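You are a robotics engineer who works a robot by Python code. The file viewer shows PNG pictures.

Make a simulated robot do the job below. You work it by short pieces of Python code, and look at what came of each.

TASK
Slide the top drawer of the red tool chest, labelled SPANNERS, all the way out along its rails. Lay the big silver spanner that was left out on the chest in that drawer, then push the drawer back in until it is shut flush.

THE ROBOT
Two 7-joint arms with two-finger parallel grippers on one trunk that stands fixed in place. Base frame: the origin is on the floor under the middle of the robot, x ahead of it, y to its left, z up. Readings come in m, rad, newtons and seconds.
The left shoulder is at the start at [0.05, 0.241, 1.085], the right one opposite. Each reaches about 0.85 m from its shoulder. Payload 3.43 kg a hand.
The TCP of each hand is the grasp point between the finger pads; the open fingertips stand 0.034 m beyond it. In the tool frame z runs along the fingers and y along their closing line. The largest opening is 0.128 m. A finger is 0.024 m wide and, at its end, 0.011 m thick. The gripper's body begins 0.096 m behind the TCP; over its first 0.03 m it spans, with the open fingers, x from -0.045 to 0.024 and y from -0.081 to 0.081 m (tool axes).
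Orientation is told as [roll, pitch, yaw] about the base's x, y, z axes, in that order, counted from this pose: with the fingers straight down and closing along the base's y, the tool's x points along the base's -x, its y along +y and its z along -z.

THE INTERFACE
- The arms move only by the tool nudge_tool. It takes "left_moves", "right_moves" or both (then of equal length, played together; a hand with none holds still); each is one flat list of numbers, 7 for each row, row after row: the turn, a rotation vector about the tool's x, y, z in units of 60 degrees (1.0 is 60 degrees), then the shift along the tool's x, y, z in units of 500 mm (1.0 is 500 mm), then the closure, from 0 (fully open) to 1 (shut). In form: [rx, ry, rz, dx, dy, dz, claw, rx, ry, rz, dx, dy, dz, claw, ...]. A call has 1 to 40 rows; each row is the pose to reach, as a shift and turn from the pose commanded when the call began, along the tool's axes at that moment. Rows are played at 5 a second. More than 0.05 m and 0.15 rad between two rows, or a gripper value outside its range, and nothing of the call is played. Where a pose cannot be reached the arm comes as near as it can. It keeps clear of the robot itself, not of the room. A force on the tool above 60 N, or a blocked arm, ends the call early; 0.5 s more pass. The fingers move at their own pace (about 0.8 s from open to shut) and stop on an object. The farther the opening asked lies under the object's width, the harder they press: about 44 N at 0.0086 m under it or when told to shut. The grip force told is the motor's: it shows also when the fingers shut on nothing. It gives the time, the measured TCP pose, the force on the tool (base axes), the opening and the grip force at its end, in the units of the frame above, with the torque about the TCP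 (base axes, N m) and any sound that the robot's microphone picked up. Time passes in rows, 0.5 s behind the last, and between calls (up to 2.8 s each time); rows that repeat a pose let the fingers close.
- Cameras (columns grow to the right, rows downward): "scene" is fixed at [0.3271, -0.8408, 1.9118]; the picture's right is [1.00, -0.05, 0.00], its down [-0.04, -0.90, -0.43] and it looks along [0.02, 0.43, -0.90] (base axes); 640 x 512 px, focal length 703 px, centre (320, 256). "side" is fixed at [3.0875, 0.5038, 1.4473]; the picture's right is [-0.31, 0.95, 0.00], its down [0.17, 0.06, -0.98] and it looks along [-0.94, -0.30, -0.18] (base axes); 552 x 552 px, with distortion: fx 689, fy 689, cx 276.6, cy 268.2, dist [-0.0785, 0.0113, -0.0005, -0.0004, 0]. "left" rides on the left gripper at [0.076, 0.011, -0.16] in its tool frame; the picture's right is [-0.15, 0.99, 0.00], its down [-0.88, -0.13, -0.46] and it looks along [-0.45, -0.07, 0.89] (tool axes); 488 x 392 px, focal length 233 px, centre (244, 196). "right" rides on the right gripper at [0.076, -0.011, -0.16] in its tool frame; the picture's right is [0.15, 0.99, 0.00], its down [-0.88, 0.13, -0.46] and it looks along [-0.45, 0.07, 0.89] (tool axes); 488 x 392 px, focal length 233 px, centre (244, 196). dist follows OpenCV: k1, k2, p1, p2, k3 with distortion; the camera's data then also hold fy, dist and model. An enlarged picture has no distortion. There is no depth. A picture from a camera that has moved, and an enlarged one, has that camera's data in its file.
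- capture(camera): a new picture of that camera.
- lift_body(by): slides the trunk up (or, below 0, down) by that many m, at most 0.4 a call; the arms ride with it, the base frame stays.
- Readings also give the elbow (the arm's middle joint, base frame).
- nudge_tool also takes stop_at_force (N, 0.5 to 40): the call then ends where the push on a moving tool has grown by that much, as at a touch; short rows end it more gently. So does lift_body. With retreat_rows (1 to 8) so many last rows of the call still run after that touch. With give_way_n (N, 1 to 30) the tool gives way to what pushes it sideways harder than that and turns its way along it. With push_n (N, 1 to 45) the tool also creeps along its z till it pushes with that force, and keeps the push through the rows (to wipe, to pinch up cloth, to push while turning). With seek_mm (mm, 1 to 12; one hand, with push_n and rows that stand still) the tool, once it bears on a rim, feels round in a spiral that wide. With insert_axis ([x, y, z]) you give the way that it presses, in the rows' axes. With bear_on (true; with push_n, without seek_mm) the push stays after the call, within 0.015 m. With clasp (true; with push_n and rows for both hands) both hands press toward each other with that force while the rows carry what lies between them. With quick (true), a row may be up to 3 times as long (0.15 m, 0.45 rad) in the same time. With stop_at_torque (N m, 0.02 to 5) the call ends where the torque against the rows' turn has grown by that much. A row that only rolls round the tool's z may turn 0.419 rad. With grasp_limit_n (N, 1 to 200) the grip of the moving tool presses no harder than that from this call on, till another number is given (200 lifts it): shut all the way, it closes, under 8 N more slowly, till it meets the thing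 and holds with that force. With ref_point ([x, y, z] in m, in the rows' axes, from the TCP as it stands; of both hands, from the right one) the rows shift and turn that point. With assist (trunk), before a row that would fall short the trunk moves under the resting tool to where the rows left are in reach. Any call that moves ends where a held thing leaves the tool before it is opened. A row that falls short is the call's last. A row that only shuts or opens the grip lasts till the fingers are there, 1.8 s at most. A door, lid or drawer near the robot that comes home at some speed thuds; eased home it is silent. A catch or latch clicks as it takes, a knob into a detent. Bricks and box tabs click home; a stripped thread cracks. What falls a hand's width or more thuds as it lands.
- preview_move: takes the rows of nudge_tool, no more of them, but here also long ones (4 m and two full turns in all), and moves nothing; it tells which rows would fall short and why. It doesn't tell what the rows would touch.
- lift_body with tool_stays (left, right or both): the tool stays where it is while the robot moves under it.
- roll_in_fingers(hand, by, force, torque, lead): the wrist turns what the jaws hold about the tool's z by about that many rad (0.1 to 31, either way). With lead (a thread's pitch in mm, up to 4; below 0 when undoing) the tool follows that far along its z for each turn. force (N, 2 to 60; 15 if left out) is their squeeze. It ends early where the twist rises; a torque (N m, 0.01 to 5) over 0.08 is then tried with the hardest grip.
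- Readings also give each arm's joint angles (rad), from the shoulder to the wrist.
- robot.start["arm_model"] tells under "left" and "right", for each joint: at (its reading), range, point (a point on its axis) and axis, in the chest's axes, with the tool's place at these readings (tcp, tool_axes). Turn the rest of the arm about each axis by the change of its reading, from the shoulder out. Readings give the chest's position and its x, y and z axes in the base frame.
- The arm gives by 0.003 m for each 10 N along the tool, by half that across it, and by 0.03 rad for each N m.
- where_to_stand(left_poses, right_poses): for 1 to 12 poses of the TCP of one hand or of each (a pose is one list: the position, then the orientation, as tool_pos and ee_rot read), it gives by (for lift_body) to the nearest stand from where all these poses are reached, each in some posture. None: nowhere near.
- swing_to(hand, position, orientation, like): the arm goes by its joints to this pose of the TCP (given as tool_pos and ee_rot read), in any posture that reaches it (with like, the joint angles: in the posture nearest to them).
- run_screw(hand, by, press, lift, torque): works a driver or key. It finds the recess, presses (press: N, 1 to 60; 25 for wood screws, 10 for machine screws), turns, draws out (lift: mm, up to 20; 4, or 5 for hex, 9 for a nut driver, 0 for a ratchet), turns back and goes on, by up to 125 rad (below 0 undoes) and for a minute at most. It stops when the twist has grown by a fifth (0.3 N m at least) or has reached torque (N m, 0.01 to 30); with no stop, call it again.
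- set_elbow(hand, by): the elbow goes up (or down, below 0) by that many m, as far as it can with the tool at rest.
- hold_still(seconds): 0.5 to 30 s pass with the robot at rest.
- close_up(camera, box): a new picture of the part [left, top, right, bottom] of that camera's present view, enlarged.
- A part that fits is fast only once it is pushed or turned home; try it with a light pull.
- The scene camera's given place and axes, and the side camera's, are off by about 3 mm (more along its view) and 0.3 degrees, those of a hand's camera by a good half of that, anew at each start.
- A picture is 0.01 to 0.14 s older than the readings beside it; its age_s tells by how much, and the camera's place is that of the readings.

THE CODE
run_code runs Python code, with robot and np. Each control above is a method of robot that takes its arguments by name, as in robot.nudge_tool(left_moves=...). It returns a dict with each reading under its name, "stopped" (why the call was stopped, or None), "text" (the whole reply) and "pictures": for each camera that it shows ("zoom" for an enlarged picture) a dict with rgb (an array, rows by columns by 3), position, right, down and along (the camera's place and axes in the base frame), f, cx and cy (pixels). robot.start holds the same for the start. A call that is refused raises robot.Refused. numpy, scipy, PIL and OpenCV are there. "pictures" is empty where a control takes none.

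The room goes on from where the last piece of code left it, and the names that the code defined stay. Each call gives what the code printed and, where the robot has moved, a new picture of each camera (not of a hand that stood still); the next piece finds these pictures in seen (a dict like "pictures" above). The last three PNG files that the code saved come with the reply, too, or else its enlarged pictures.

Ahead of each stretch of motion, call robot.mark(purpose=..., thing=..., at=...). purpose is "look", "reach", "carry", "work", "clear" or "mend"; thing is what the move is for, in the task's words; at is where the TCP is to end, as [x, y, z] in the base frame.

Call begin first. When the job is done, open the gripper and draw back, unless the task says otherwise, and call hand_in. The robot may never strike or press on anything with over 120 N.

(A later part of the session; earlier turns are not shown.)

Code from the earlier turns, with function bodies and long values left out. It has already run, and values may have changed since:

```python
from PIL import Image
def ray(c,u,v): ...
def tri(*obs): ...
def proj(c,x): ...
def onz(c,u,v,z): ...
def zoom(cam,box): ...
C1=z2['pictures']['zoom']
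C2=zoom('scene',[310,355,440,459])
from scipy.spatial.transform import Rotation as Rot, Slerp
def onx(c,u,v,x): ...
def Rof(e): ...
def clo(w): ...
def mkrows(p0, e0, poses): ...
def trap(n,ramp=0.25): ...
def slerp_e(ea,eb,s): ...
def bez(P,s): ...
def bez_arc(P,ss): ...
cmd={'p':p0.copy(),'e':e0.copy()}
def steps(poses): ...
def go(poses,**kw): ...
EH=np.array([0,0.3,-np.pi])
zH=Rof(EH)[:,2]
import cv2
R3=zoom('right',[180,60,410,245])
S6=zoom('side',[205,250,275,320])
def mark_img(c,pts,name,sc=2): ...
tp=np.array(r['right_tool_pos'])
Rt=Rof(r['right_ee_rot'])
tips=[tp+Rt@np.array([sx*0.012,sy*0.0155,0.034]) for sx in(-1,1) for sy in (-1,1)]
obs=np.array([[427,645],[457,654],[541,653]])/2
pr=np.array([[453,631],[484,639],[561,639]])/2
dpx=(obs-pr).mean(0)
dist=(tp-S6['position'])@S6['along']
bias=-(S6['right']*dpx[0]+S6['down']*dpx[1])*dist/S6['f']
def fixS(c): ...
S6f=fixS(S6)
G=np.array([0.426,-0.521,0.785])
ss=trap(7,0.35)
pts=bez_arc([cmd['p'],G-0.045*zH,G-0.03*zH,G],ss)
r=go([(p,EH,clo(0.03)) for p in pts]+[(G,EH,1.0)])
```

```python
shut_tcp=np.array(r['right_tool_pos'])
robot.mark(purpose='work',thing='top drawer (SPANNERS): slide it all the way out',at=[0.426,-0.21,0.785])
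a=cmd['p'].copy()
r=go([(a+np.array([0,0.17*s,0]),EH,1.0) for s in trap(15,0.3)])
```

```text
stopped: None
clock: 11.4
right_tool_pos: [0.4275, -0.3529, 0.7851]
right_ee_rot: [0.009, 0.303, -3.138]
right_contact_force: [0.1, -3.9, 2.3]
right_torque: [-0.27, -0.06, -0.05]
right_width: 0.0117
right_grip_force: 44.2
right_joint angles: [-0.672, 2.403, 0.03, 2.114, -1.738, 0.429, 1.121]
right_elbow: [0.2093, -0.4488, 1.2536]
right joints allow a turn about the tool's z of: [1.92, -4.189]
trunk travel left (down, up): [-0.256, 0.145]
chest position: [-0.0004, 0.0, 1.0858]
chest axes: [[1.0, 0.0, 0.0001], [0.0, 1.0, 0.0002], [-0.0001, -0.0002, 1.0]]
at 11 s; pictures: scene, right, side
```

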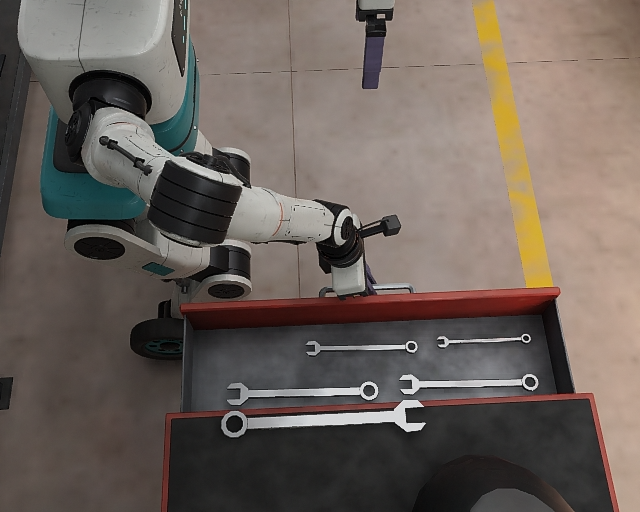

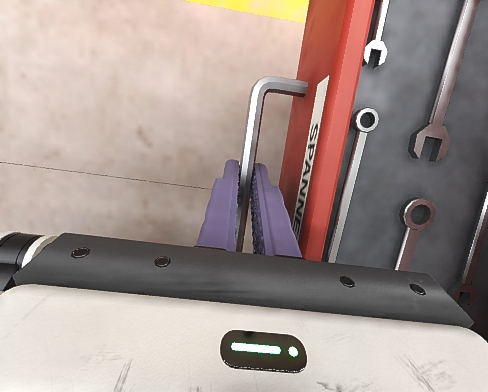

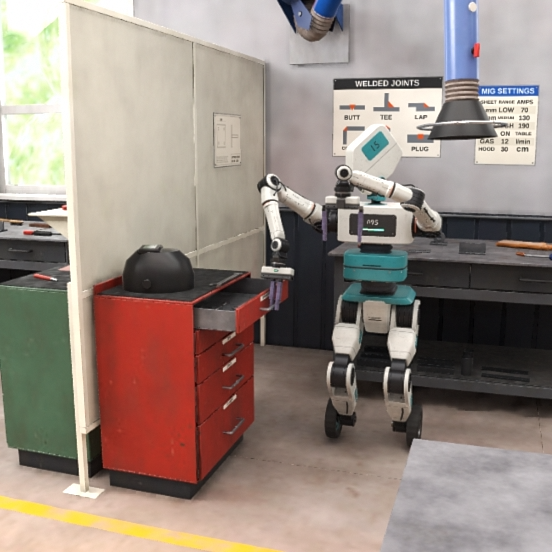

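```python
sc=seen['scene']
print('hip plate',onz(sc,143,205,0.74),onz(sc,130,220,0.74),onz(sc,199,120,0.75))
a=cmd['p'].copy()
poses=[(a+np.array([0,0.22*(i+1)/40,0]),EH,1.0) for i in range(40)]
pv=robot.preview_move(right_moves=mkrows(cmd['p'],cmd['e'],poses))['text'];print(pv)
if 'every row' in pv:
    r=go(poses,stop_at_force=10)
```

```text
hip plate [ 0.0218 -0.151   0.74  ] [-0.0009 -0.1827  0.74  ] [0.1257 0.036  0.75  ]
right hand would fall short: row 37, 38, 39, 40 (row 37: joint 1, 2 at its end (1 is at the shoulder); short by 0.007 m and 0.0 rad; another posture of the arm reaches the last pose; with assist the robot looks for a place from which the rows are in reach)
at 11 s; pictures: scene, side
```

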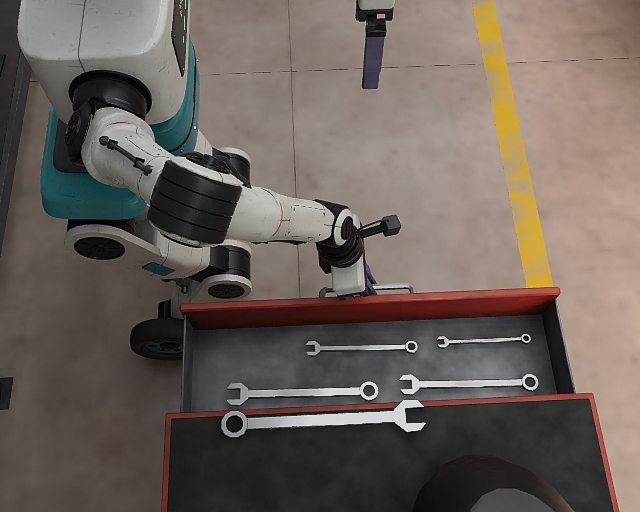

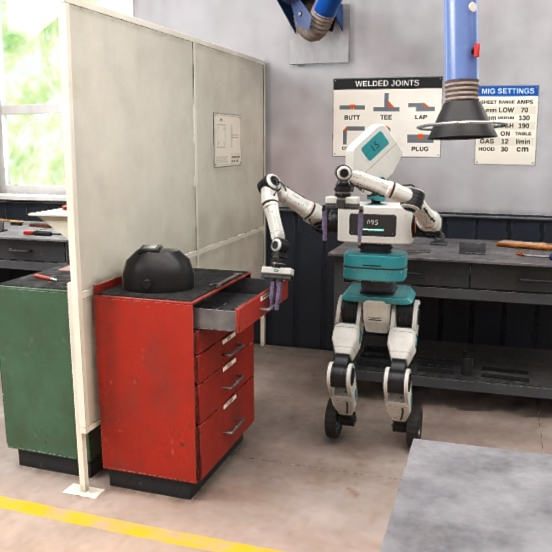

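```python
r=go(poses[:35],stop_at_force=10)
print('travel',np.array(r['right_tool_pos'])-shut_tcp)
```

```text
stopped: stopped in row 28 (right hand): the force on the tool changed by as much as was asked; the commanded pose now lies on the row's line, as far along as the tool got
clock: 18.0
right_tool_pos: [0.4275, -0.2118, 0.785]
right_ee_rot: [0.004, 0.301, -3.14]
right_contact_force: [-0.4, -0.8, -0.3]
right_torque: [-0.04, -0.49, -0.04]
right_width: 0.0117
right_grip_force: 43.1
right_joint angles: [-1.014, 2.47, 0.627, 2.18, -1.895, 0.827, 1.536]
right_elbow: [0.2725, -0.4233, 1.2025]
right joints allow a turn about the tool's z of: [1.396, -4.538]
trunk travel left (down, up): [-0.256, 0.145]
chest position: [-0.0005, -0.0009, 1.0851]
chest axes: [[1.0, 0.0, 0.0], [0.0, 1.0, 0.0001], [0.0, -0.0001, 1.0]]
stopped in row 28 (right hand): the force on the tool changed by as much as was asked; the commanded pose now lies on the row's line, as far along as the tool got
travel [-3.000e-04  3.113e-01 -8.000e-04]
at 18 s; pictures: scene, right, side
```

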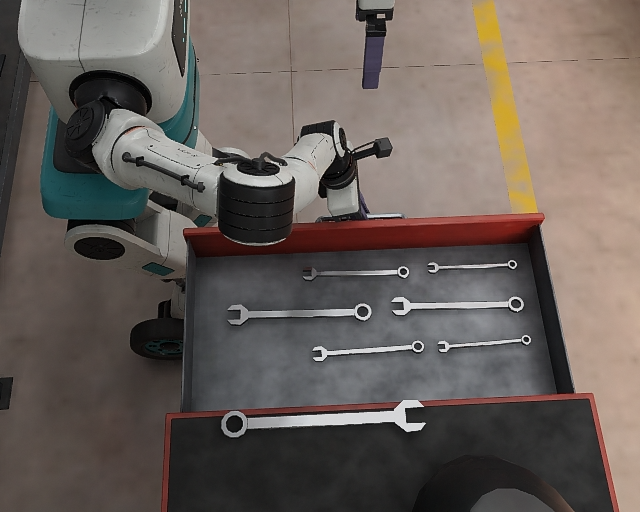

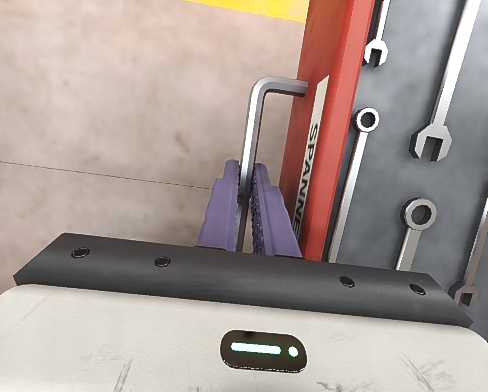

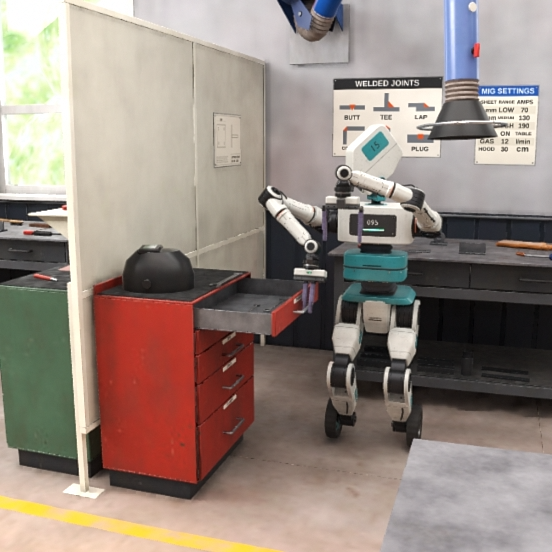

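```python
S7=zoom('side',[180,240,330,370])
C7=zoom('scene',[170,190,590,450])
R7=zoom('left',[0,0,300,300])
```

```text
at 18 s; pictures: 050_zoom.png, 051_zoom.png, 052_zoom.png
```

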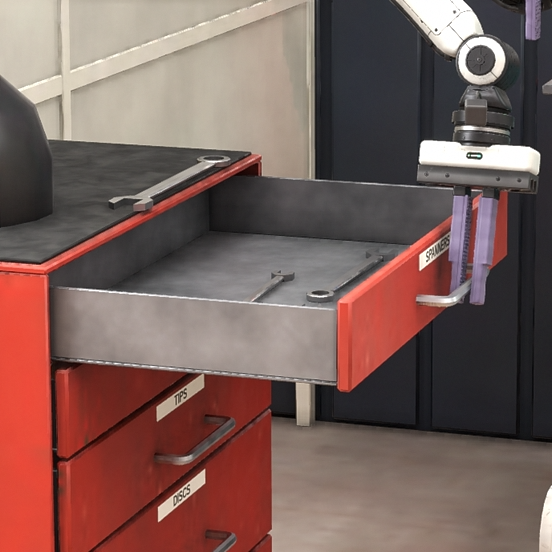

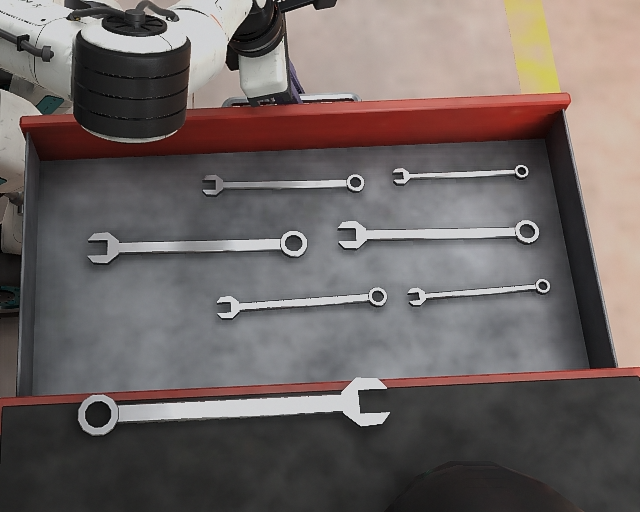

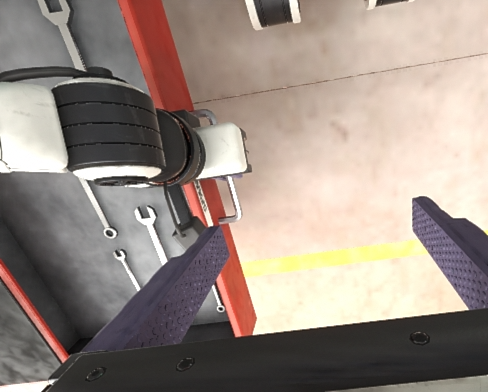

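```python
S7f=fixS(S7)
# scene camera offset from points already tied to the hand camera
sb=np.mean([np.array([0.4926,-0.5871,0.8534])-onz(C2,561,255,0.8534),np.array([0.4937,-0.6143,0.8535])-onz(C2,570,334,0.8535)],axis=0)
print('scene offset',sb,'bar by scene',onz(C2,325,131,0.7715))
def fixC(c):
    c=dict(c);c['position']=np.array(c['position'])+np.array([sb[0],0.005,0]);return c
C7f=fixC(C7);C1f=fixC(C1)
print('ring of mid-left spanner',tri((S7f,320,294),(C7f,293,243)))
print('back floor corner',onx(S7f,210,231,0.125),'side top',onx(S7f,300,180,0.125), 'floor edge',onx(S7f,400,244,0.125))
print('ring of back-left spanner',tri((C7f,378,297),(R7,110,233)))
zf=0.745
for n,u,v in (('backL jaw',228,319),('backL ring',378,307),('backR jaw',416,306),('midL jaw',100,264),('floor edge L',33,390),('floor edge R',589,368),('floor front',300,149)): print(n,onz(C7f,u,v,zf))
for n,u,v in (('ring',84,303),('ring end',52,303),('shaft a',119,287),('shaft a2',119,317),('shaft b',479,269),('shaft b2',479,300),('jaw f',503,244),('jaw b',509,322),('tip',556,299)): print(n,onz(C1f,u,v,0.853))
```

```text
scene offset [-0.00395  0.00335  0.     ] bar by scene [ 0.4357 -0.5269  0.7715]
ring of mid-left spanner (array([ 0.4208, -0.3881,  0.7467]), [0.0009, 0.0009])
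back floor corner [ 0.125  -0.6377  0.7399] side top [ 0.125  -0.5151  0.8144] floor edge [ 0.125  -0.3828  0.7407]
ring of back-left spanner (array([ 0.511 , -0.4581,  0.7484]), [0.0007, 0.0007])
backL jaw [ 0.3405 -0.4743  0.745 ]
backL ring [ 0.5109 -0.4687  0.745 ]
backR jaw [ 0.5541 -0.4697  0.745 ]
midL jaw [ 0.1962 -0.4013  0.745 ]
floor edge L [ 0.1233 -0.5441  0.745 ]
floor edge R [ 0.736  -0.5501  0.745 ]
floor front [ 0.4383 -0.2652  0.745 ]
ring [ 0.2061 -0.5987  0.853 ]
ring end [ 0.1867 -0.5977  0.853 ]
shaft a [ 0.2274 -0.59    0.853 ]
shaft a2 [ 0.2273 -0.6082  0.853 ]
shaft b [ 0.4483 -0.5899  0.853 ]
shaft b2 [ 0.4465 -0.6088  0.853 ]
jaw f [ 0.4646 -0.5752  0.853 ]
jaw b [ 0.4634 -0.623   0.853 ]
tip [ 0.4934 -0.6106  0.853 ]
at 18 s; pictures: none, as the robot has not moved
```

```python
a=cmd['p'].copy();e=cmd['e'].copy()
robot.mark(purpose='work',thing='top drawer (SPANNERS): light pull against its end stop',at=a.tolist())
r=go([(a+np.array([0,0.003*(i+1),0]),e,1.0) for i in range(6)],stop_at_force=18)
print('travel',np.array(r['right_tool_pos'])-shut_tcp)
```

```text
stopped: stopped in row 5 (right hand): the force on the tool changed by as much as was asked; the commanded pose now lies on the row's line, as far along as the tool got
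clock: 19.4
right_tool_pos: [0.4275, -0.2117, 0.7849]
right_ee_rot: [0.018, 0.302, -3.139]
right_contact_force: [0.3, -2.9, 1.5]
right_torque: [-0.23, -0.02, 0.04]
right_width: 0.0117
right_grip_force: 44.2
right_joint angles: [-1.016, 2.478, 0.628, 2.18, -1.897, 0.834, 1.546]
right_elbow: [0.271, -0.4225, 1.2046]
right joints allow a turn about the tool's z of: [1.396, -4.538]
trunk travel left (down, up): [-0.256, 0.145]
chest position: [-0.0005, -0.001, 1.0851]
chest axes: [[1.0, 0.0, 0.0], [0.0, 1.0, 0.0003], [0.0, -0.0003, 1.0]]
stopped in row 5 (right hand): the force on the tool changed by as much as was asked; the commanded pose now lies on the row's line, as far along as the tool got
travel [-3.000e-04  3.114e-01 -9.000e-04]
at 19 s; pictures: scene, side
```

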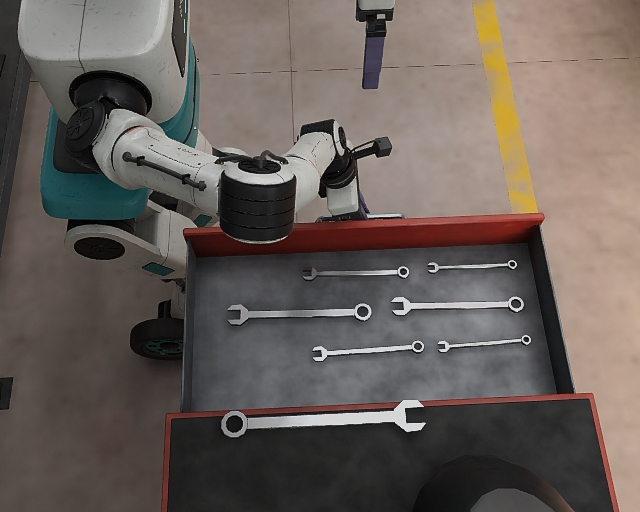

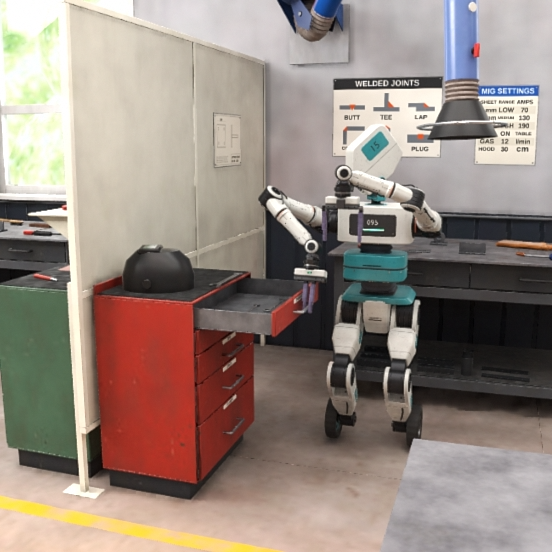

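```python
open_tcp=np.array(r['right_tool_pos'])
cmd['p']=np.array([0.426,-0.211,0.785]);cmd['e']=EH.copy()
E=np.array([0,0,-np.pi])
def poly_round(P,rad):
    # dense polyline through P with rounded corners
    P=[np.array(p,float) for p in P];Q=[P[0]]
    for i in range(1,len(P)-1):
        u=P[i-1]-P[i];v=P[i+1]-P[i];ra,rb=rad[i-1]
        A=P[i]+u/np.linalg.norm(u)*ra;B=P[i]+v/np.linalg.norm(v)*rb
        Q+=[bez([A,P[i],B],t) for t in np.linspace(0,1,30)]
    Q.append(P[-1]);Q=np.array(Q)
    L=np.r_[0,np.cumsum(np.linalg.norm(np.diff(Q,axis=0),axis=1))]
    return (lambda s:np.array([np.interp(s*L[-1],L,Q[:,k]) for k in range(3)])),L[-1]
def sm(s,a,b):
    t=np.clip((s-a)/(b-a),0,1);return t*t*(3-2*t)
SP=np.array([0.346,-0.599,0.880])
a=cmd['p'].copy()
f,L=poly_round([a,a-0.145*zH,SP+[0,0,0.06],SP+[0,0,0.03]],[(0.05,0.10),(0.08,0.028)])
rel=[(a,EH,clo(0.03))]
mv=[(f(s),slerp_e(EH,E,sm(s,0.25,0.92)),clo(0.03+0.014*sm(s,0.4,0.7))) for s in trap(22,0.3)]
print(L,steps(rel+mv))
pv=robot.preview_move(right_moves=mkrows(cmd['p'],cmd['e'],rel+mv+[(SP,E,0.7),(SP+[0,0,0.04],E,0.7),([0.40,-0.52,0.92],E,0.7),([0.40,-0.52,0.775],E,0.7)]))['text'];print(pv)
if 'every row' in pv:
    robot.mark(purpose='clear',thing='handle of the top drawer (SPANNERS)',at=a.tolist())
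    r=go(rel)
    robot.mark(purpose='reach',thing='big silver spanner',at=SP.tolist())
    r=go(mv)
```

```text
0.5244864888970038 (np.float64(0.030487416128891567), 0.038941128085258105)
every row is in reach
stopped: None
clock: 20.2
right_tool_pos: [0.4267, -0.2103, 0.785]
right_ee_rot: [0.003, 0.302, 3.141]
right_contact_force: [0.0, 0.1, 0.1]
right_mean force: [0.77, -1.42, 0.34]
right_torque: [-0.02, 0.02, -0.04]
right_width: 0.0297
right_grip_force: 0.1
right_joint angles: [-1.016, 2.47, 0.628, 2.185, -1.901, 0.827, 1.546]
right_elbow: [0.2715, -0.4231, 1.2042]
right joints allow a turn about the tool's z of: [1.396, -4.538]
trunk travel left (down, up): [-0.256, 0.145]
chest position: [-0.0005, -0.0009, 1.0852]
chest axes: [[1.0, 0.0, 0.0], [0.0, 1.0, 0.0001], [0.0, -0.0001, 1.0]]
stopped: None
clock: 24.9
right_tool_pos: [0.3479, -0.5975, 0.9093]
right_ee_rot: [-0.006, -0.003, -3.136]
right_contact_force: [-0.4, -0.6, 0.6]
right_torque: [-0.02, -0.02, -0.01]
right_width: 0.0448
right_grip_force: 0.1
right_joint angles: [-0.192, 1.468, 0.496, 1.522, -1.686, 1.868, -0.106]
right_elbow: [0.0625, -0.5504, 1.0618]
right joints allow a turn about the tool's z of: [3.142, -2.793]
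trunk travel left (down, up): [-0.256, 0.145]
chest position: [-0.0001, 0.0002, 1.0853]
chest axes: [[1.0, 0.0, 0.0], [0.0, 1.0, 0.0001], [0.0, -0.0001, 1.0]]
at 25 s; pictures: scene, right, side
```

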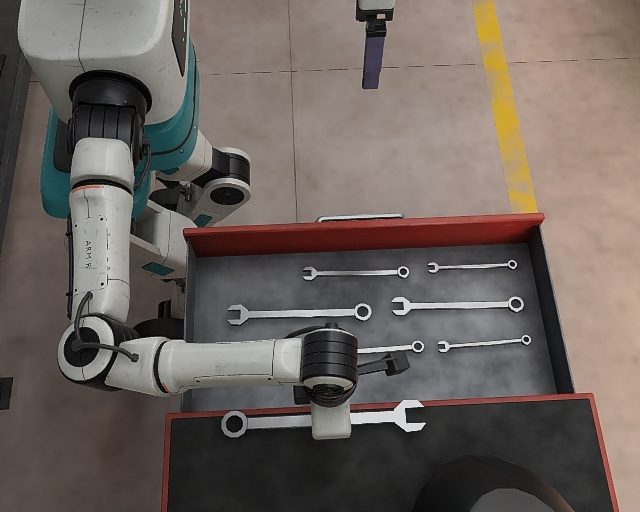

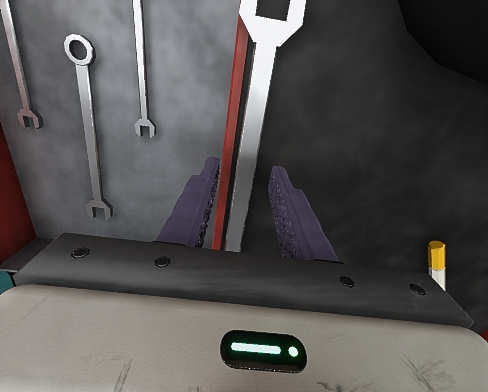

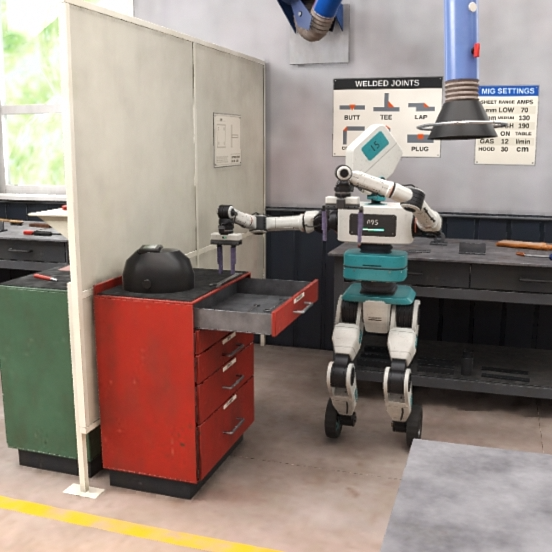

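```python
R8=zoom('right',[150,90,350,250])
S8=zoom('side',[205,255,250,300]);S8f=fixS(S8)
tp=np.array(r['right_tool_pos']);Rt=Rof(r['right_ee_rot'])
tips=[tp+Rt@np.array([sx*0.012,sy*0.0224,0.034]) for sx in(-1,1) for sy in (-1,1)]
pts=[[x,y,0.852] for x in (0.31,0.346,0.39) for y in (-0.590,-0.6085)]+[[0.346,-0.586,0.845]]+tips
mark_img(R8,pts,'a.png');mark_img(S8f,pts,'b.png')
```

```text
at 25 s; pictures: a.png, b.png
```

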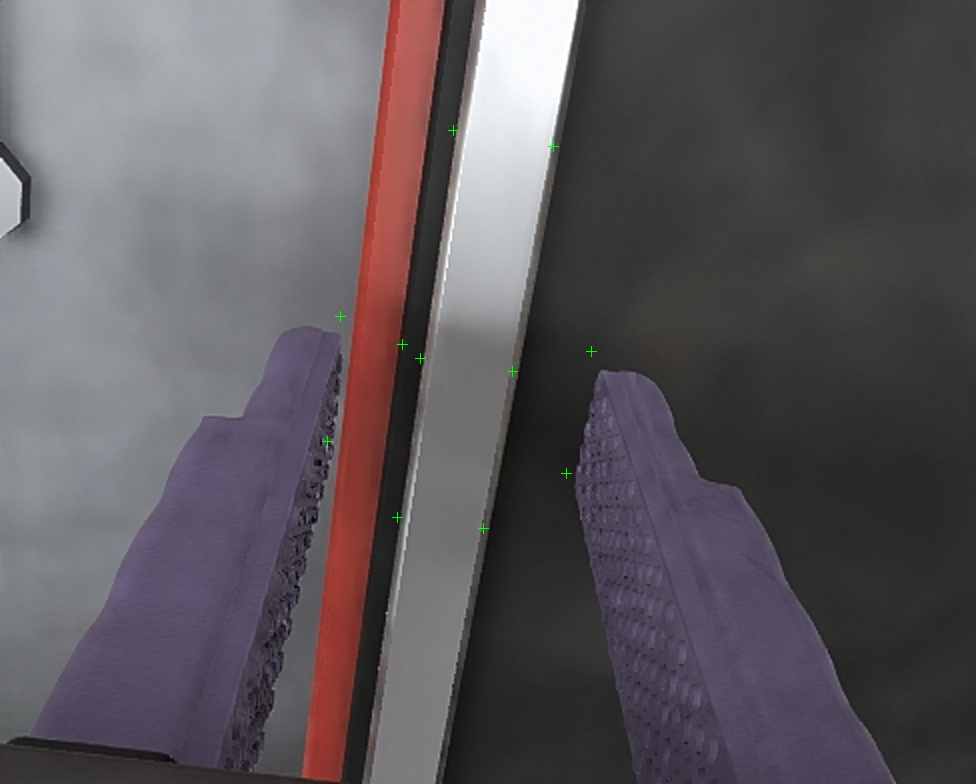

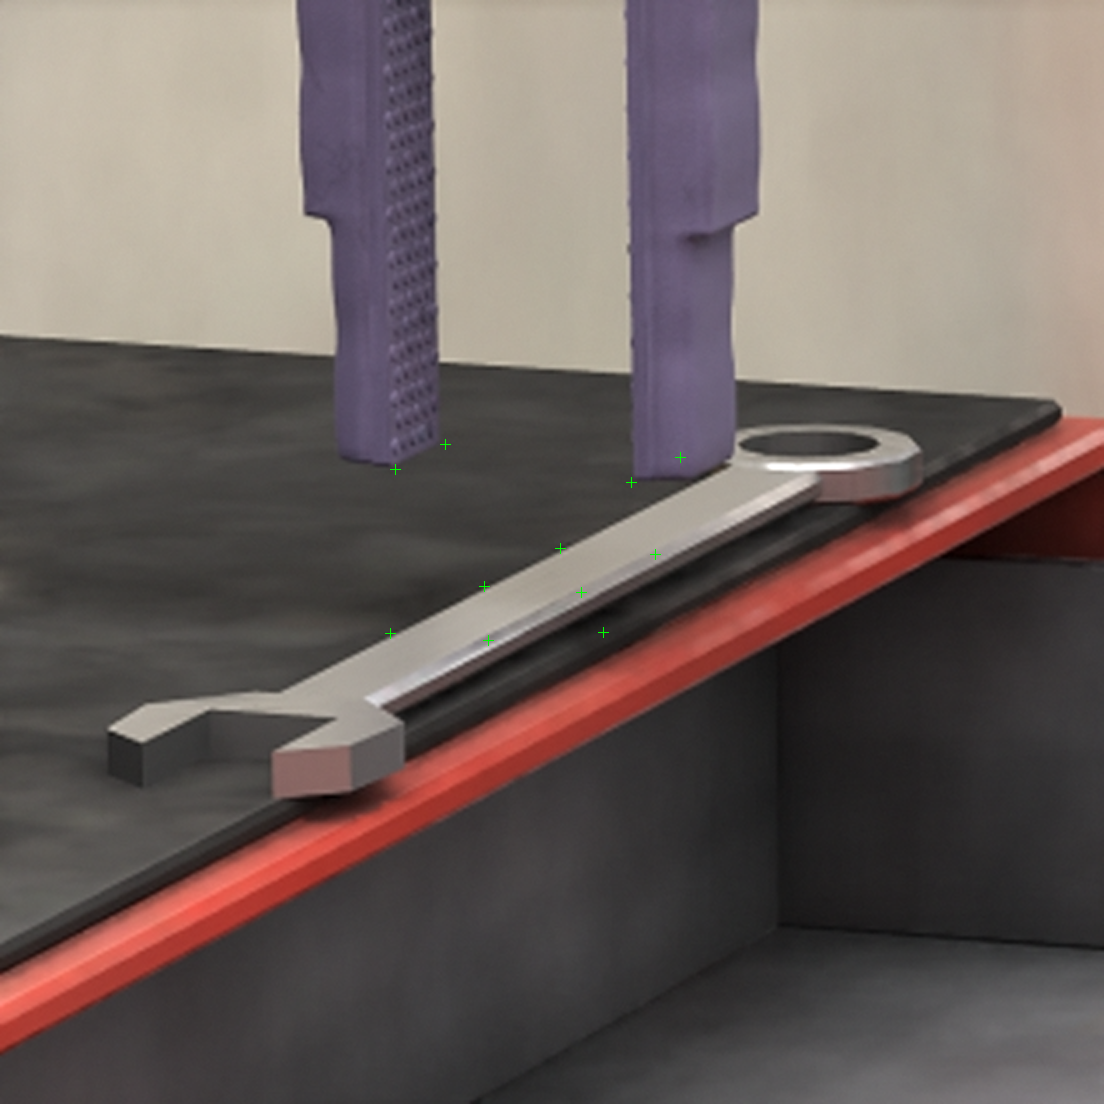

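```python
a=cmd['p'].copy();b=np.array([0.3455,-0.6,0.8765])
zs=[0.904,0.898,0.892,0.887,0.8835,0.8815,0.880,0.879,0.878,0.877,0.876]
poses=[(np.array([b[0],b[1],z]),E,clo(0.036)) for z in zs]
r=go(poses,stop_at_force=3)
```

```text
stopped: stopped in row 11 (right hand): the force on the tool changed by as much as was asked; the commanded pose now lies on the row's line, as far along as the tool got
clock: 27.7
right_tool_pos: [0.3465, -0.5989, 0.8802]
right_ee_rot: [-0.006, -0.003, -3.136]
right_contact_force: [-0.4, 0.5, -0.5]
right_torque: [-0.04, -0.02, 0.01]
right_width: 0.0356
right_grip_force: 0.0
right_joint angles: [-0.211, 1.419, 0.471, 1.532, -1.73, 1.82, -0.115]
right_elbow: [0.0564, -0.5477, 1.0442]
right joints allow a turn about the tool's z of: [3.142, -2.793]
trunk travel left (down, up): [-0.257, 0.144]
chest position: [-0.0001, 0.0002, 1.0853]
chest axes: [[1.0, 0.0, 0.0], [0.0, 1.0, 0.0], [0.0, 0.0, 1.0]]
stopped in row 11 (right hand): the force on the tool changed by as much as was asked; the commanded pose now lies on the row's line, as far along as the tool got
at 28 s; pictures: scene, right, side
```

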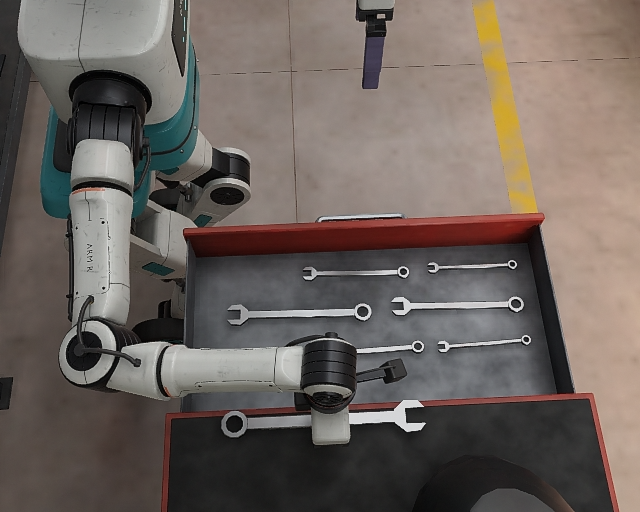

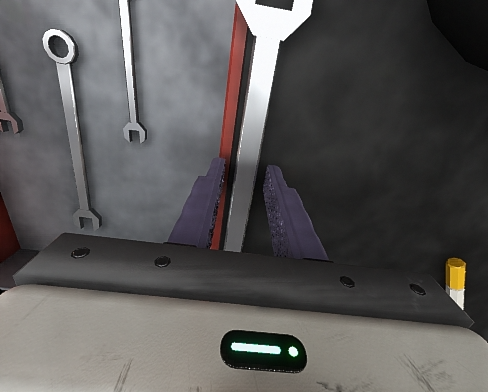

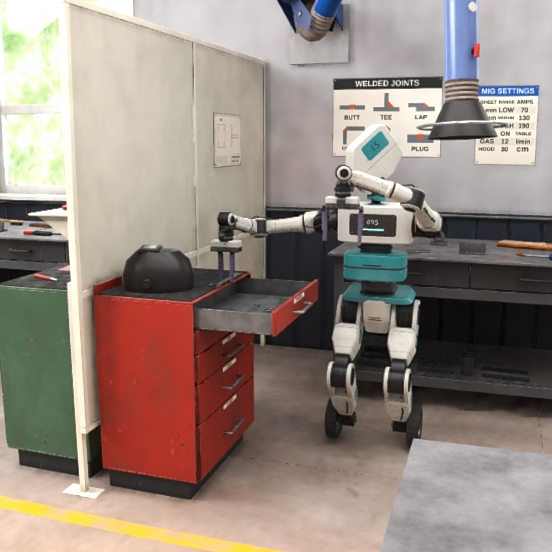

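```python
cmd['p']=np.array([0.3455,-0.6,0.8802]);cmd['e']=E.copy()
r=go([(cmd['p'].copy(),E,1.0)])
S9=zoom('side',[205,255,250,300])
```

```text
stopped: None
clock: 28.4
right_tool_pos: [0.3465, -0.5989, 0.8803]
right_ee_rot: [-0.006, -0.003, -3.136]
right_contact_force: [1.2, -0.1, 0.6]
right_mean force: [-0.23, -0.31, 0.31]
right_torque: [0.0, 0.07, -0.06]
right_width: 0.0187
right_grip_force: 43.6
right_joint angles: [-0.211, 1.419, 0.471, 1.532, -1.73, 1.82, -0.115]
right_elbow: [0.0564, -0.5477, 1.0442]
right joints allow a turn about the tool's z of: [3.142, -2.793]
trunk travel left (down, up): [-0.257, 0.144]
chest position: [-0.0001, 0.0002, 1.0853]
chest axes: [[1.0, 0.0, 0.0], [0.0, 1.0, 0.0], [0.0, 0.0, 1.0]]
at 28 s; pictures: scene, right, side, 064_zoom.png
```

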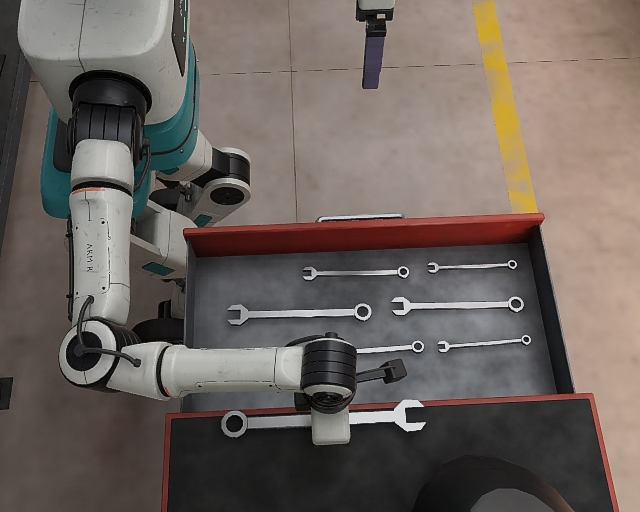

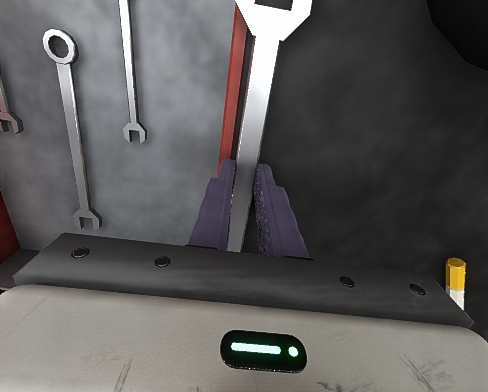

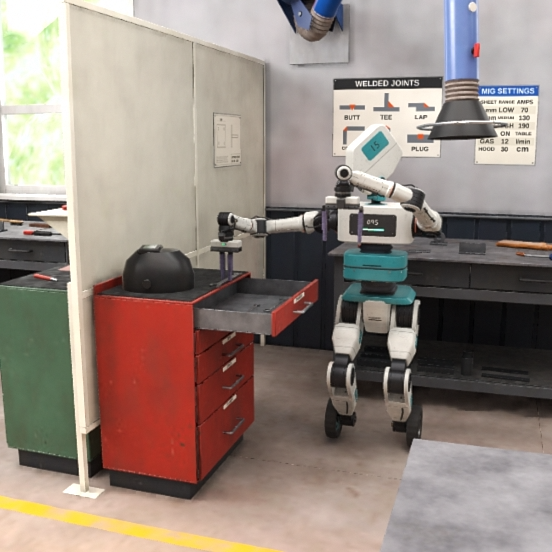

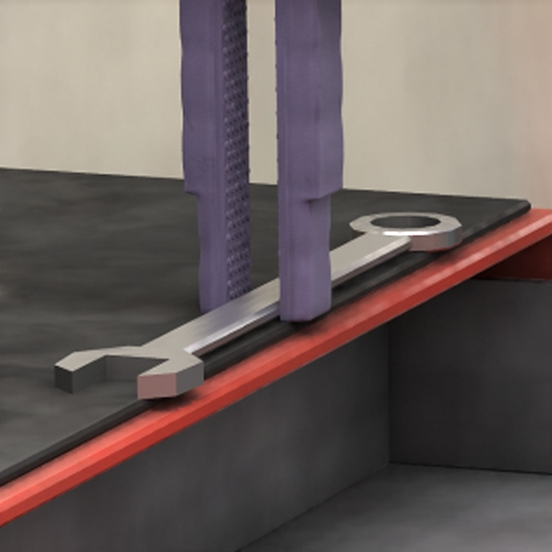

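```python
a=cmd['p'].copy();PL=np.array([0.3455,-0.522,0.7755])
f,L=poly_round([a,a+[0,0,0.033],[PL[0],PL[1],a[2]+0.033],PL+[0,0,0.022]],[(0.022,0.035),(0.035,0.035)])
mv=[(f(s),E,1.0) for s in trap(16,0.3)]
pv=robot.preview_move(right_moves=mkrows(cmd['p'],cmd['e'],mv+[(PL,E,1.0)]))['text'];print(pv,steps(mv))
if 'every row' in pv:
    robot.mark(purpose='carry',thing='big silver spanner into the top drawer',at=PL.tolist())
    r=go(mv)
    S10=zoom('side',[200,255,280,335])
```

```text
every row is in reach (np.float64(0.016243999094862516), 0.0)
stopped: None
clock: 31.9
right_tool_pos: [0.3444, -0.5223, 0.7956]
right_ee_rot: [-0.004, -0.005, -3.136]
right_contact_force: [-0.2, 0.4, -1.4]
right_torque: [-0.01, 0.06, 0.01]
right_width: 0.0187
right_grip_force: 44.0
right_joint angles: [-0.264, 1.292, 0.328, 1.792, -1.819, 1.684, 0.12]
right_elbow: [0.0476, -0.5395, 1.0054]
right joints allow a turn about the tool's z of: [2.967, -3.142]
trunk travel left (down, up): [-0.257, 0.144]
chest position: [-0.0, -0.0, 1.0853]
chest axes: [[1.0, 0.0, -0.0002], [0.0, 1.0, 0.0002], [0.0002, -0.0002, 1.0]]
at 32 s; pictures: scene, right, side, 068_zoom.png
```

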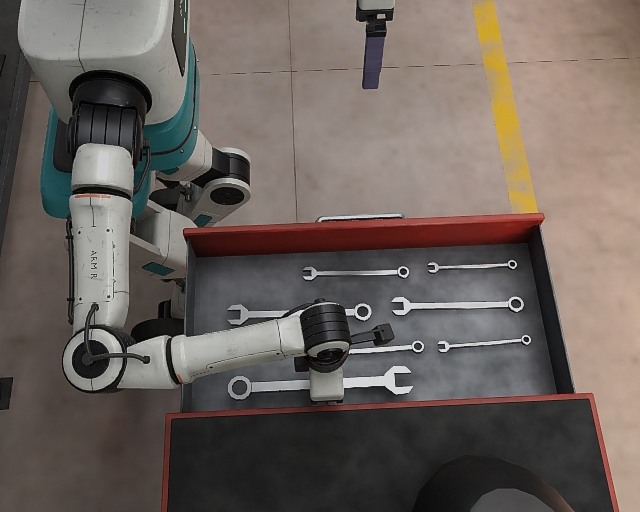

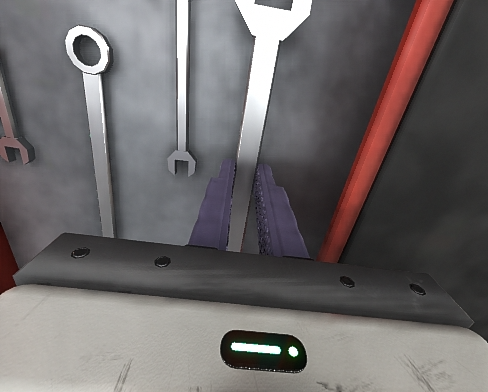

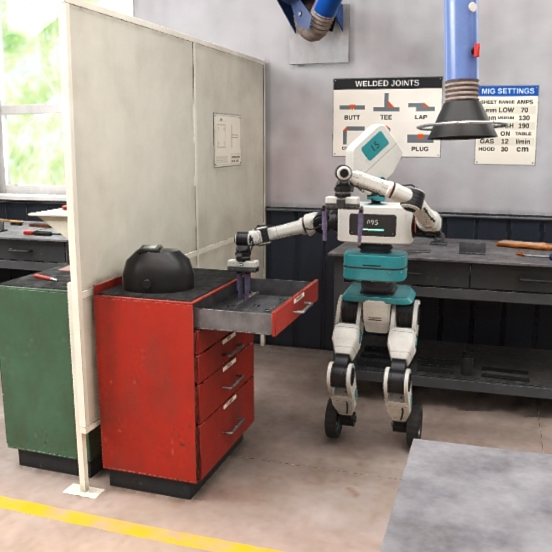

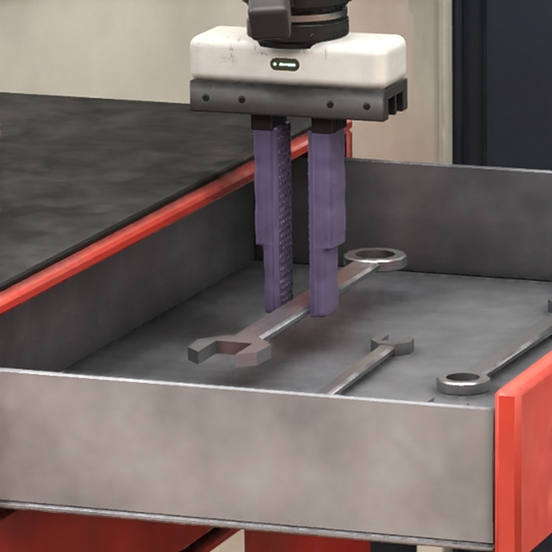

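```python
zs=[0.793,0.788,0.784,0.781,0.779,0.7775,0.776,0.7745,0.773,0.7715,0.770,0.7685,0.767]
r=go([(np.array([PL[0],PL[1],z]),E,1.0) for z in zs],stop_at_force=4)
S11=zoom('side',[200,255,280,335])
```

```text
stopped: stopped in row 10 (right hand): the force on the tool changed by as much as was asked; the commanded pose now lies on the row's line, as far along as the tool got
clock: 34.5
right_tool_pos: [0.3475, -0.5222, 0.7736]
right_ee_rot: [-0.006, -0.003, -3.136]
right_contact_force: [0.3, -0.6, -2.7]
right_torque: [-0.01, 0.04, 0.01]
right_width: 0.0187
right_grip_force: 43.7
right_joint angles: [-0.258, 1.279, 0.269, 1.775, -1.843, 1.628, 0.113]
right_elbow: [0.0459, -0.5401, 1.0031]
right joints allow a turn about the tool's z of: [2.967, -3.142]
trunk travel left (down, up): [-0.257, 0.144]
chest position: [-0.0, 0.0001, 1.0853]
chest axes: [[1.0, 0.0, -0.0001], [0.0, 1.0, 0.0002], [0.0001, -0.0002, 1.0]]
stopped in row 10 (right hand): the force on the tool changed by as much as was asked; the commanded pose now lies on the row's line, as far along as the tool got
at 34 s; pictures: scene, right, side, 071_zoom.png
```

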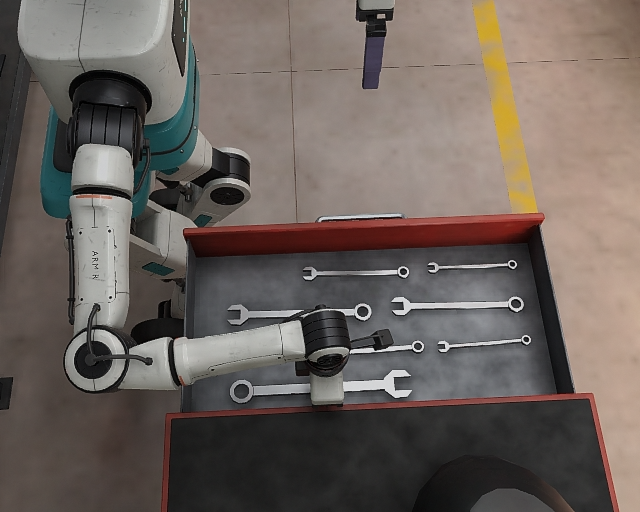

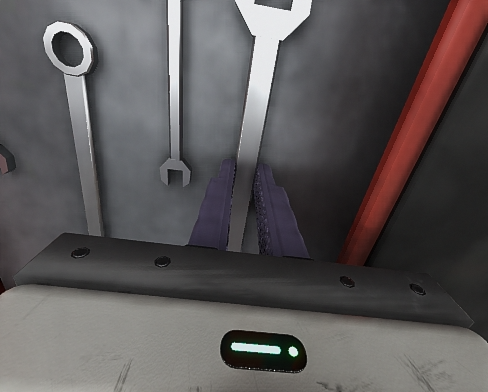

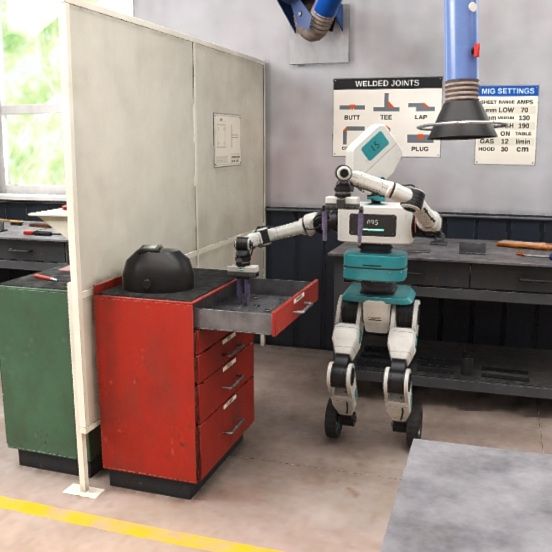

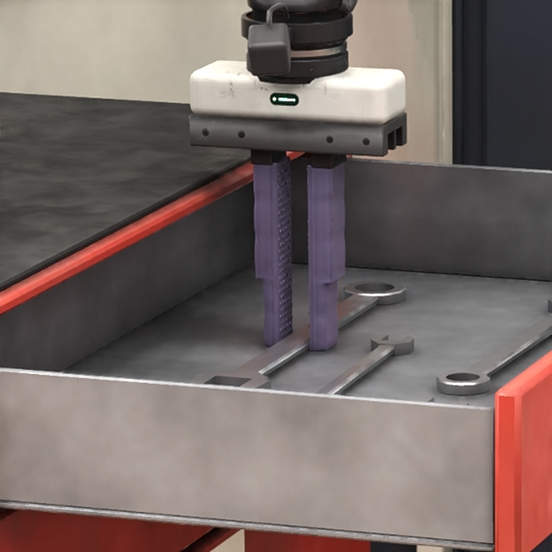

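```python
M=robot.start['arm_model']['right'];CH=np.array([0,0,1.0853])
def fk(q):
    R=np.eye(3);t=np.zeros(3);P=[];A=[]
    for i in range(7):
        p=R@np.array(M['point'][i])+t;ax=R@np.array(M['axis'][i]);P.append(p+CH);A.append(ax)
        Ri=Rot.from_rotvec(ax*(q[i]-M['at'][i])).as_matrix();R=Ri@R;t=Ri@(t-p)+p
    return R@np.array(M['tcp'])+t+CH,R@np.array(M['tool_axes']).T,np.array(P),np.array(A)
def track(q,poses):
    q=np.array(q,float);out=[];lo,hi=np.array(M['range']).T
    for p,e,c in poses:
        for _ in range(30):
            x,R,P,A=fk(q);err=np.r_[np.array(p)-x,Rot.from_matrix(Rof(e)@R.T).as_rotvec()]
            J=np.vstack([np.cross(A,x-P).T,A.T]);q=np.clip(q+J.T@np.linalg.solve(J@J.T+1e-4*np.eye(6),err),lo,hi)
        out.append((q.copy(),fk(q)[2][3]))
    return out
cmd['p']=np.array([PL[0],PL[1],0.7736]);cmd['e']=E.copy()
a=cmd['p'].copy();GO=np.array([0.426,-0.2115,0.785])
f,L=poly_round([a,a+[0,0.012,0.125],GO-0.135*zH,GO-0.075*zH],[(0.085,0.12),(0.06,0.045)])
rel=[(a,E,clo(0.031))]
mv=[(f(s),slerp_e(E,EH,sm(s,0.15,0.8)),clo(0.031)) for s in trap(21,0.3)]
rest=[(GO,EH,0.76)]+[(GO+[0,-0.3114*k/6,0],EH,1.0) for k in range(1,7)]+[(G-0.15*zH,EH,0.76)]
for (p,e,c),(q,el) in list(zip(mv+rest,track(r['right_joint angles'],mv+rest)))[::2]: print(np.round(p,3),q.round(2),el.round(3))
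print(robot.preview_move(right_moves=mkrows(cmd['p'],cmd['e'],rel+mv+rest))['text'],steps(rel+mv))
```

```text
[ 0.346 -0.522  0.777] [-0.27  1.28  0.29  1.79 -1.85  1.64  0.12] [ 0.046 -0.539  0.998]
[ 0.346 -0.519  0.802] [-0.27  1.3   0.35  1.81 -1.81  1.7   0.14] [ 0.047 -0.541  1.005]
[ 0.346 -0.51   0.845] [-0.24  1.34  0.4   1.85 -1.74  1.78  0.19] [ 0.053 -0.545  1.021]
[ 0.35  -0.476  0.883] [-0.17  1.41  0.4   1.95 -1.65  1.8   0.32] [ 0.061 -0.548  1.041]
[ 0.357 -0.426  0.901] [-0.13  1.5   0.35  2.09 -1.57  1.7   0.5 ] [ 0.067 -0.551  1.068]
[ 0.364 -0.374  0.906] [-0.16  1.68  0.29  2.23 -1.52  1.46  0.69] [ 0.075 -0.548  1.123]
[ 0.371 -0.321  0.908] [-0.3   1.91  0.37  2.33 -1.5   1.22  0.9 ] [ 0.1   -0.531  1.185]
[ 0.378 -0.269  0.911] [-0.45  2.13  0.51  2.38 -1.5   1.07  1.12] [ 0.141 -0.498  1.234]
[ 0.389 -0.223  0.9  ] [-0.59  2.34  0.62  2.35 -1.51  0.97  1.3 ] [ 0.188 -0.456  1.262]
[ 0.4   -0.212  0.869] [-0.71  2.42  0.62  2.31 -1.61  0.89  1.4 ] [ 0.218 -0.438  1.257]
[ 0.404 -0.212  0.857] [-0.74  2.43  0.61  2.3  -1.66  0.87  1.43] [ 0.226 -0.434  1.253]
[ 0.426 -0.263  0.785] [-0.89  2.38  0.43  2.19 -1.89  0.72  1.4 ] [ 0.24  -0.45   1.216]
[ 0.426 -0.367  0.785] [-0.67  2.13  0.16  2.1  -1.76  0.66  0.95] [ 0.169 -0.503  1.203]
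[ 0.426 -0.471  0.785] [-0.42  1.93 -0.09  1.89 -1.53  0.7   0.42] [ 0.112 -0.532  1.175]
[ 0.382 -0.521  0.928] [ 0.61  1.9  -0.61  1.89 -1.34  1.2   0.13] [ 0.012 -0.538  1.169]
every row is in reach (np.float64(0.026552793537975534), 0.041779633361554845)
at 34 s; pictures: scene, side
```

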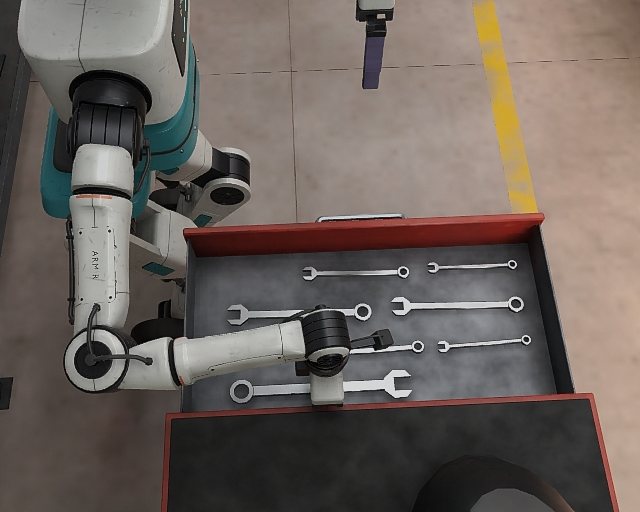

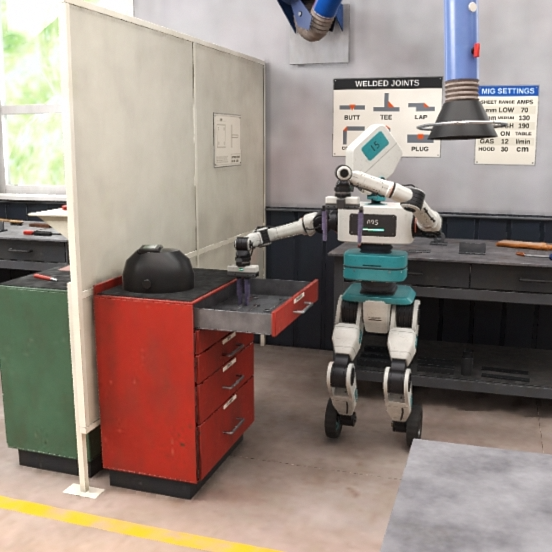

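```python
robot.mark(purpose='clear',thing='big silver spanner',at=a.tolist())
r=go(rel)
robot.mark(purpose='reach',thing='handle of the top drawer (SPANNERS)',at=GO.tolist())
r=go(mv)
C12=zoom('scene',[170,190,590,450])
S12=zoom('side',[190,235,340,355])
R12=zoom('right',[180,60,410,245])
```

```text
stopped: None
clock: 35.2
right_tool_pos: [0.3476, -0.5222, 0.7736]
right_ee_rot: [-0.006, -0.003, -3.136]
right_contact_force: [-0.2, 0.4, 0.3]
right_mean force: [0.04, -0.26, -0.75]
right_torque: [0.0, 0.01, -0.02]
right_width: 0.0306
right_grip_force: 0.1
right_joint angles: [-0.257, 1.279, 0.267, 1.773, -1.843, 1.627, 0.113]
right_elbow: [0.0459, -0.5401, 1.0031]
right joints allow a turn about the tool's z of: [2.967, -3.142]
trunk travel left (down, up): [-0.257, 0.144]
chest position: [-0.0001, 0.0002, 1.0853]
chest axes: [[1.0, 0.0, 0.0], [0.0, 1.0, 0.0], [0.0, 0.0, 1.0]]
stopped: None
clock: 39.7
right_tool_pos: [0.4036, -0.2122, 0.8582]
right_ee_rot: [0.0, 0.3, -3.136]
right_contact_force: [0.5, 0.2, -0.8]
right_torque: [0.0, 0.03, 0.0]
right_width: 0.0306
right_grip_force: 0.0
right_joint angles: [-0.794, 2.386, 0.67, 2.297, -1.672, 0.932, 1.412]
right_elbow: [0.2255, -0.4441, 1.2406]
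right joints allow a turn about the tool's z of: [1.571, -4.363]
trunk travel left (down, up): [-0.257, 0.144]
chest position: [0.0002, -0.0007, 1.0868]
chest axes: [[1.0, 0.0, 0.0], [0.0, 1.0, 0.0], [0.0, 0.0, 1.0]]
at 40 s; pictures: scene, right, side, 077_zoom.png, 078_zoom.png, 079_zoom.png
```

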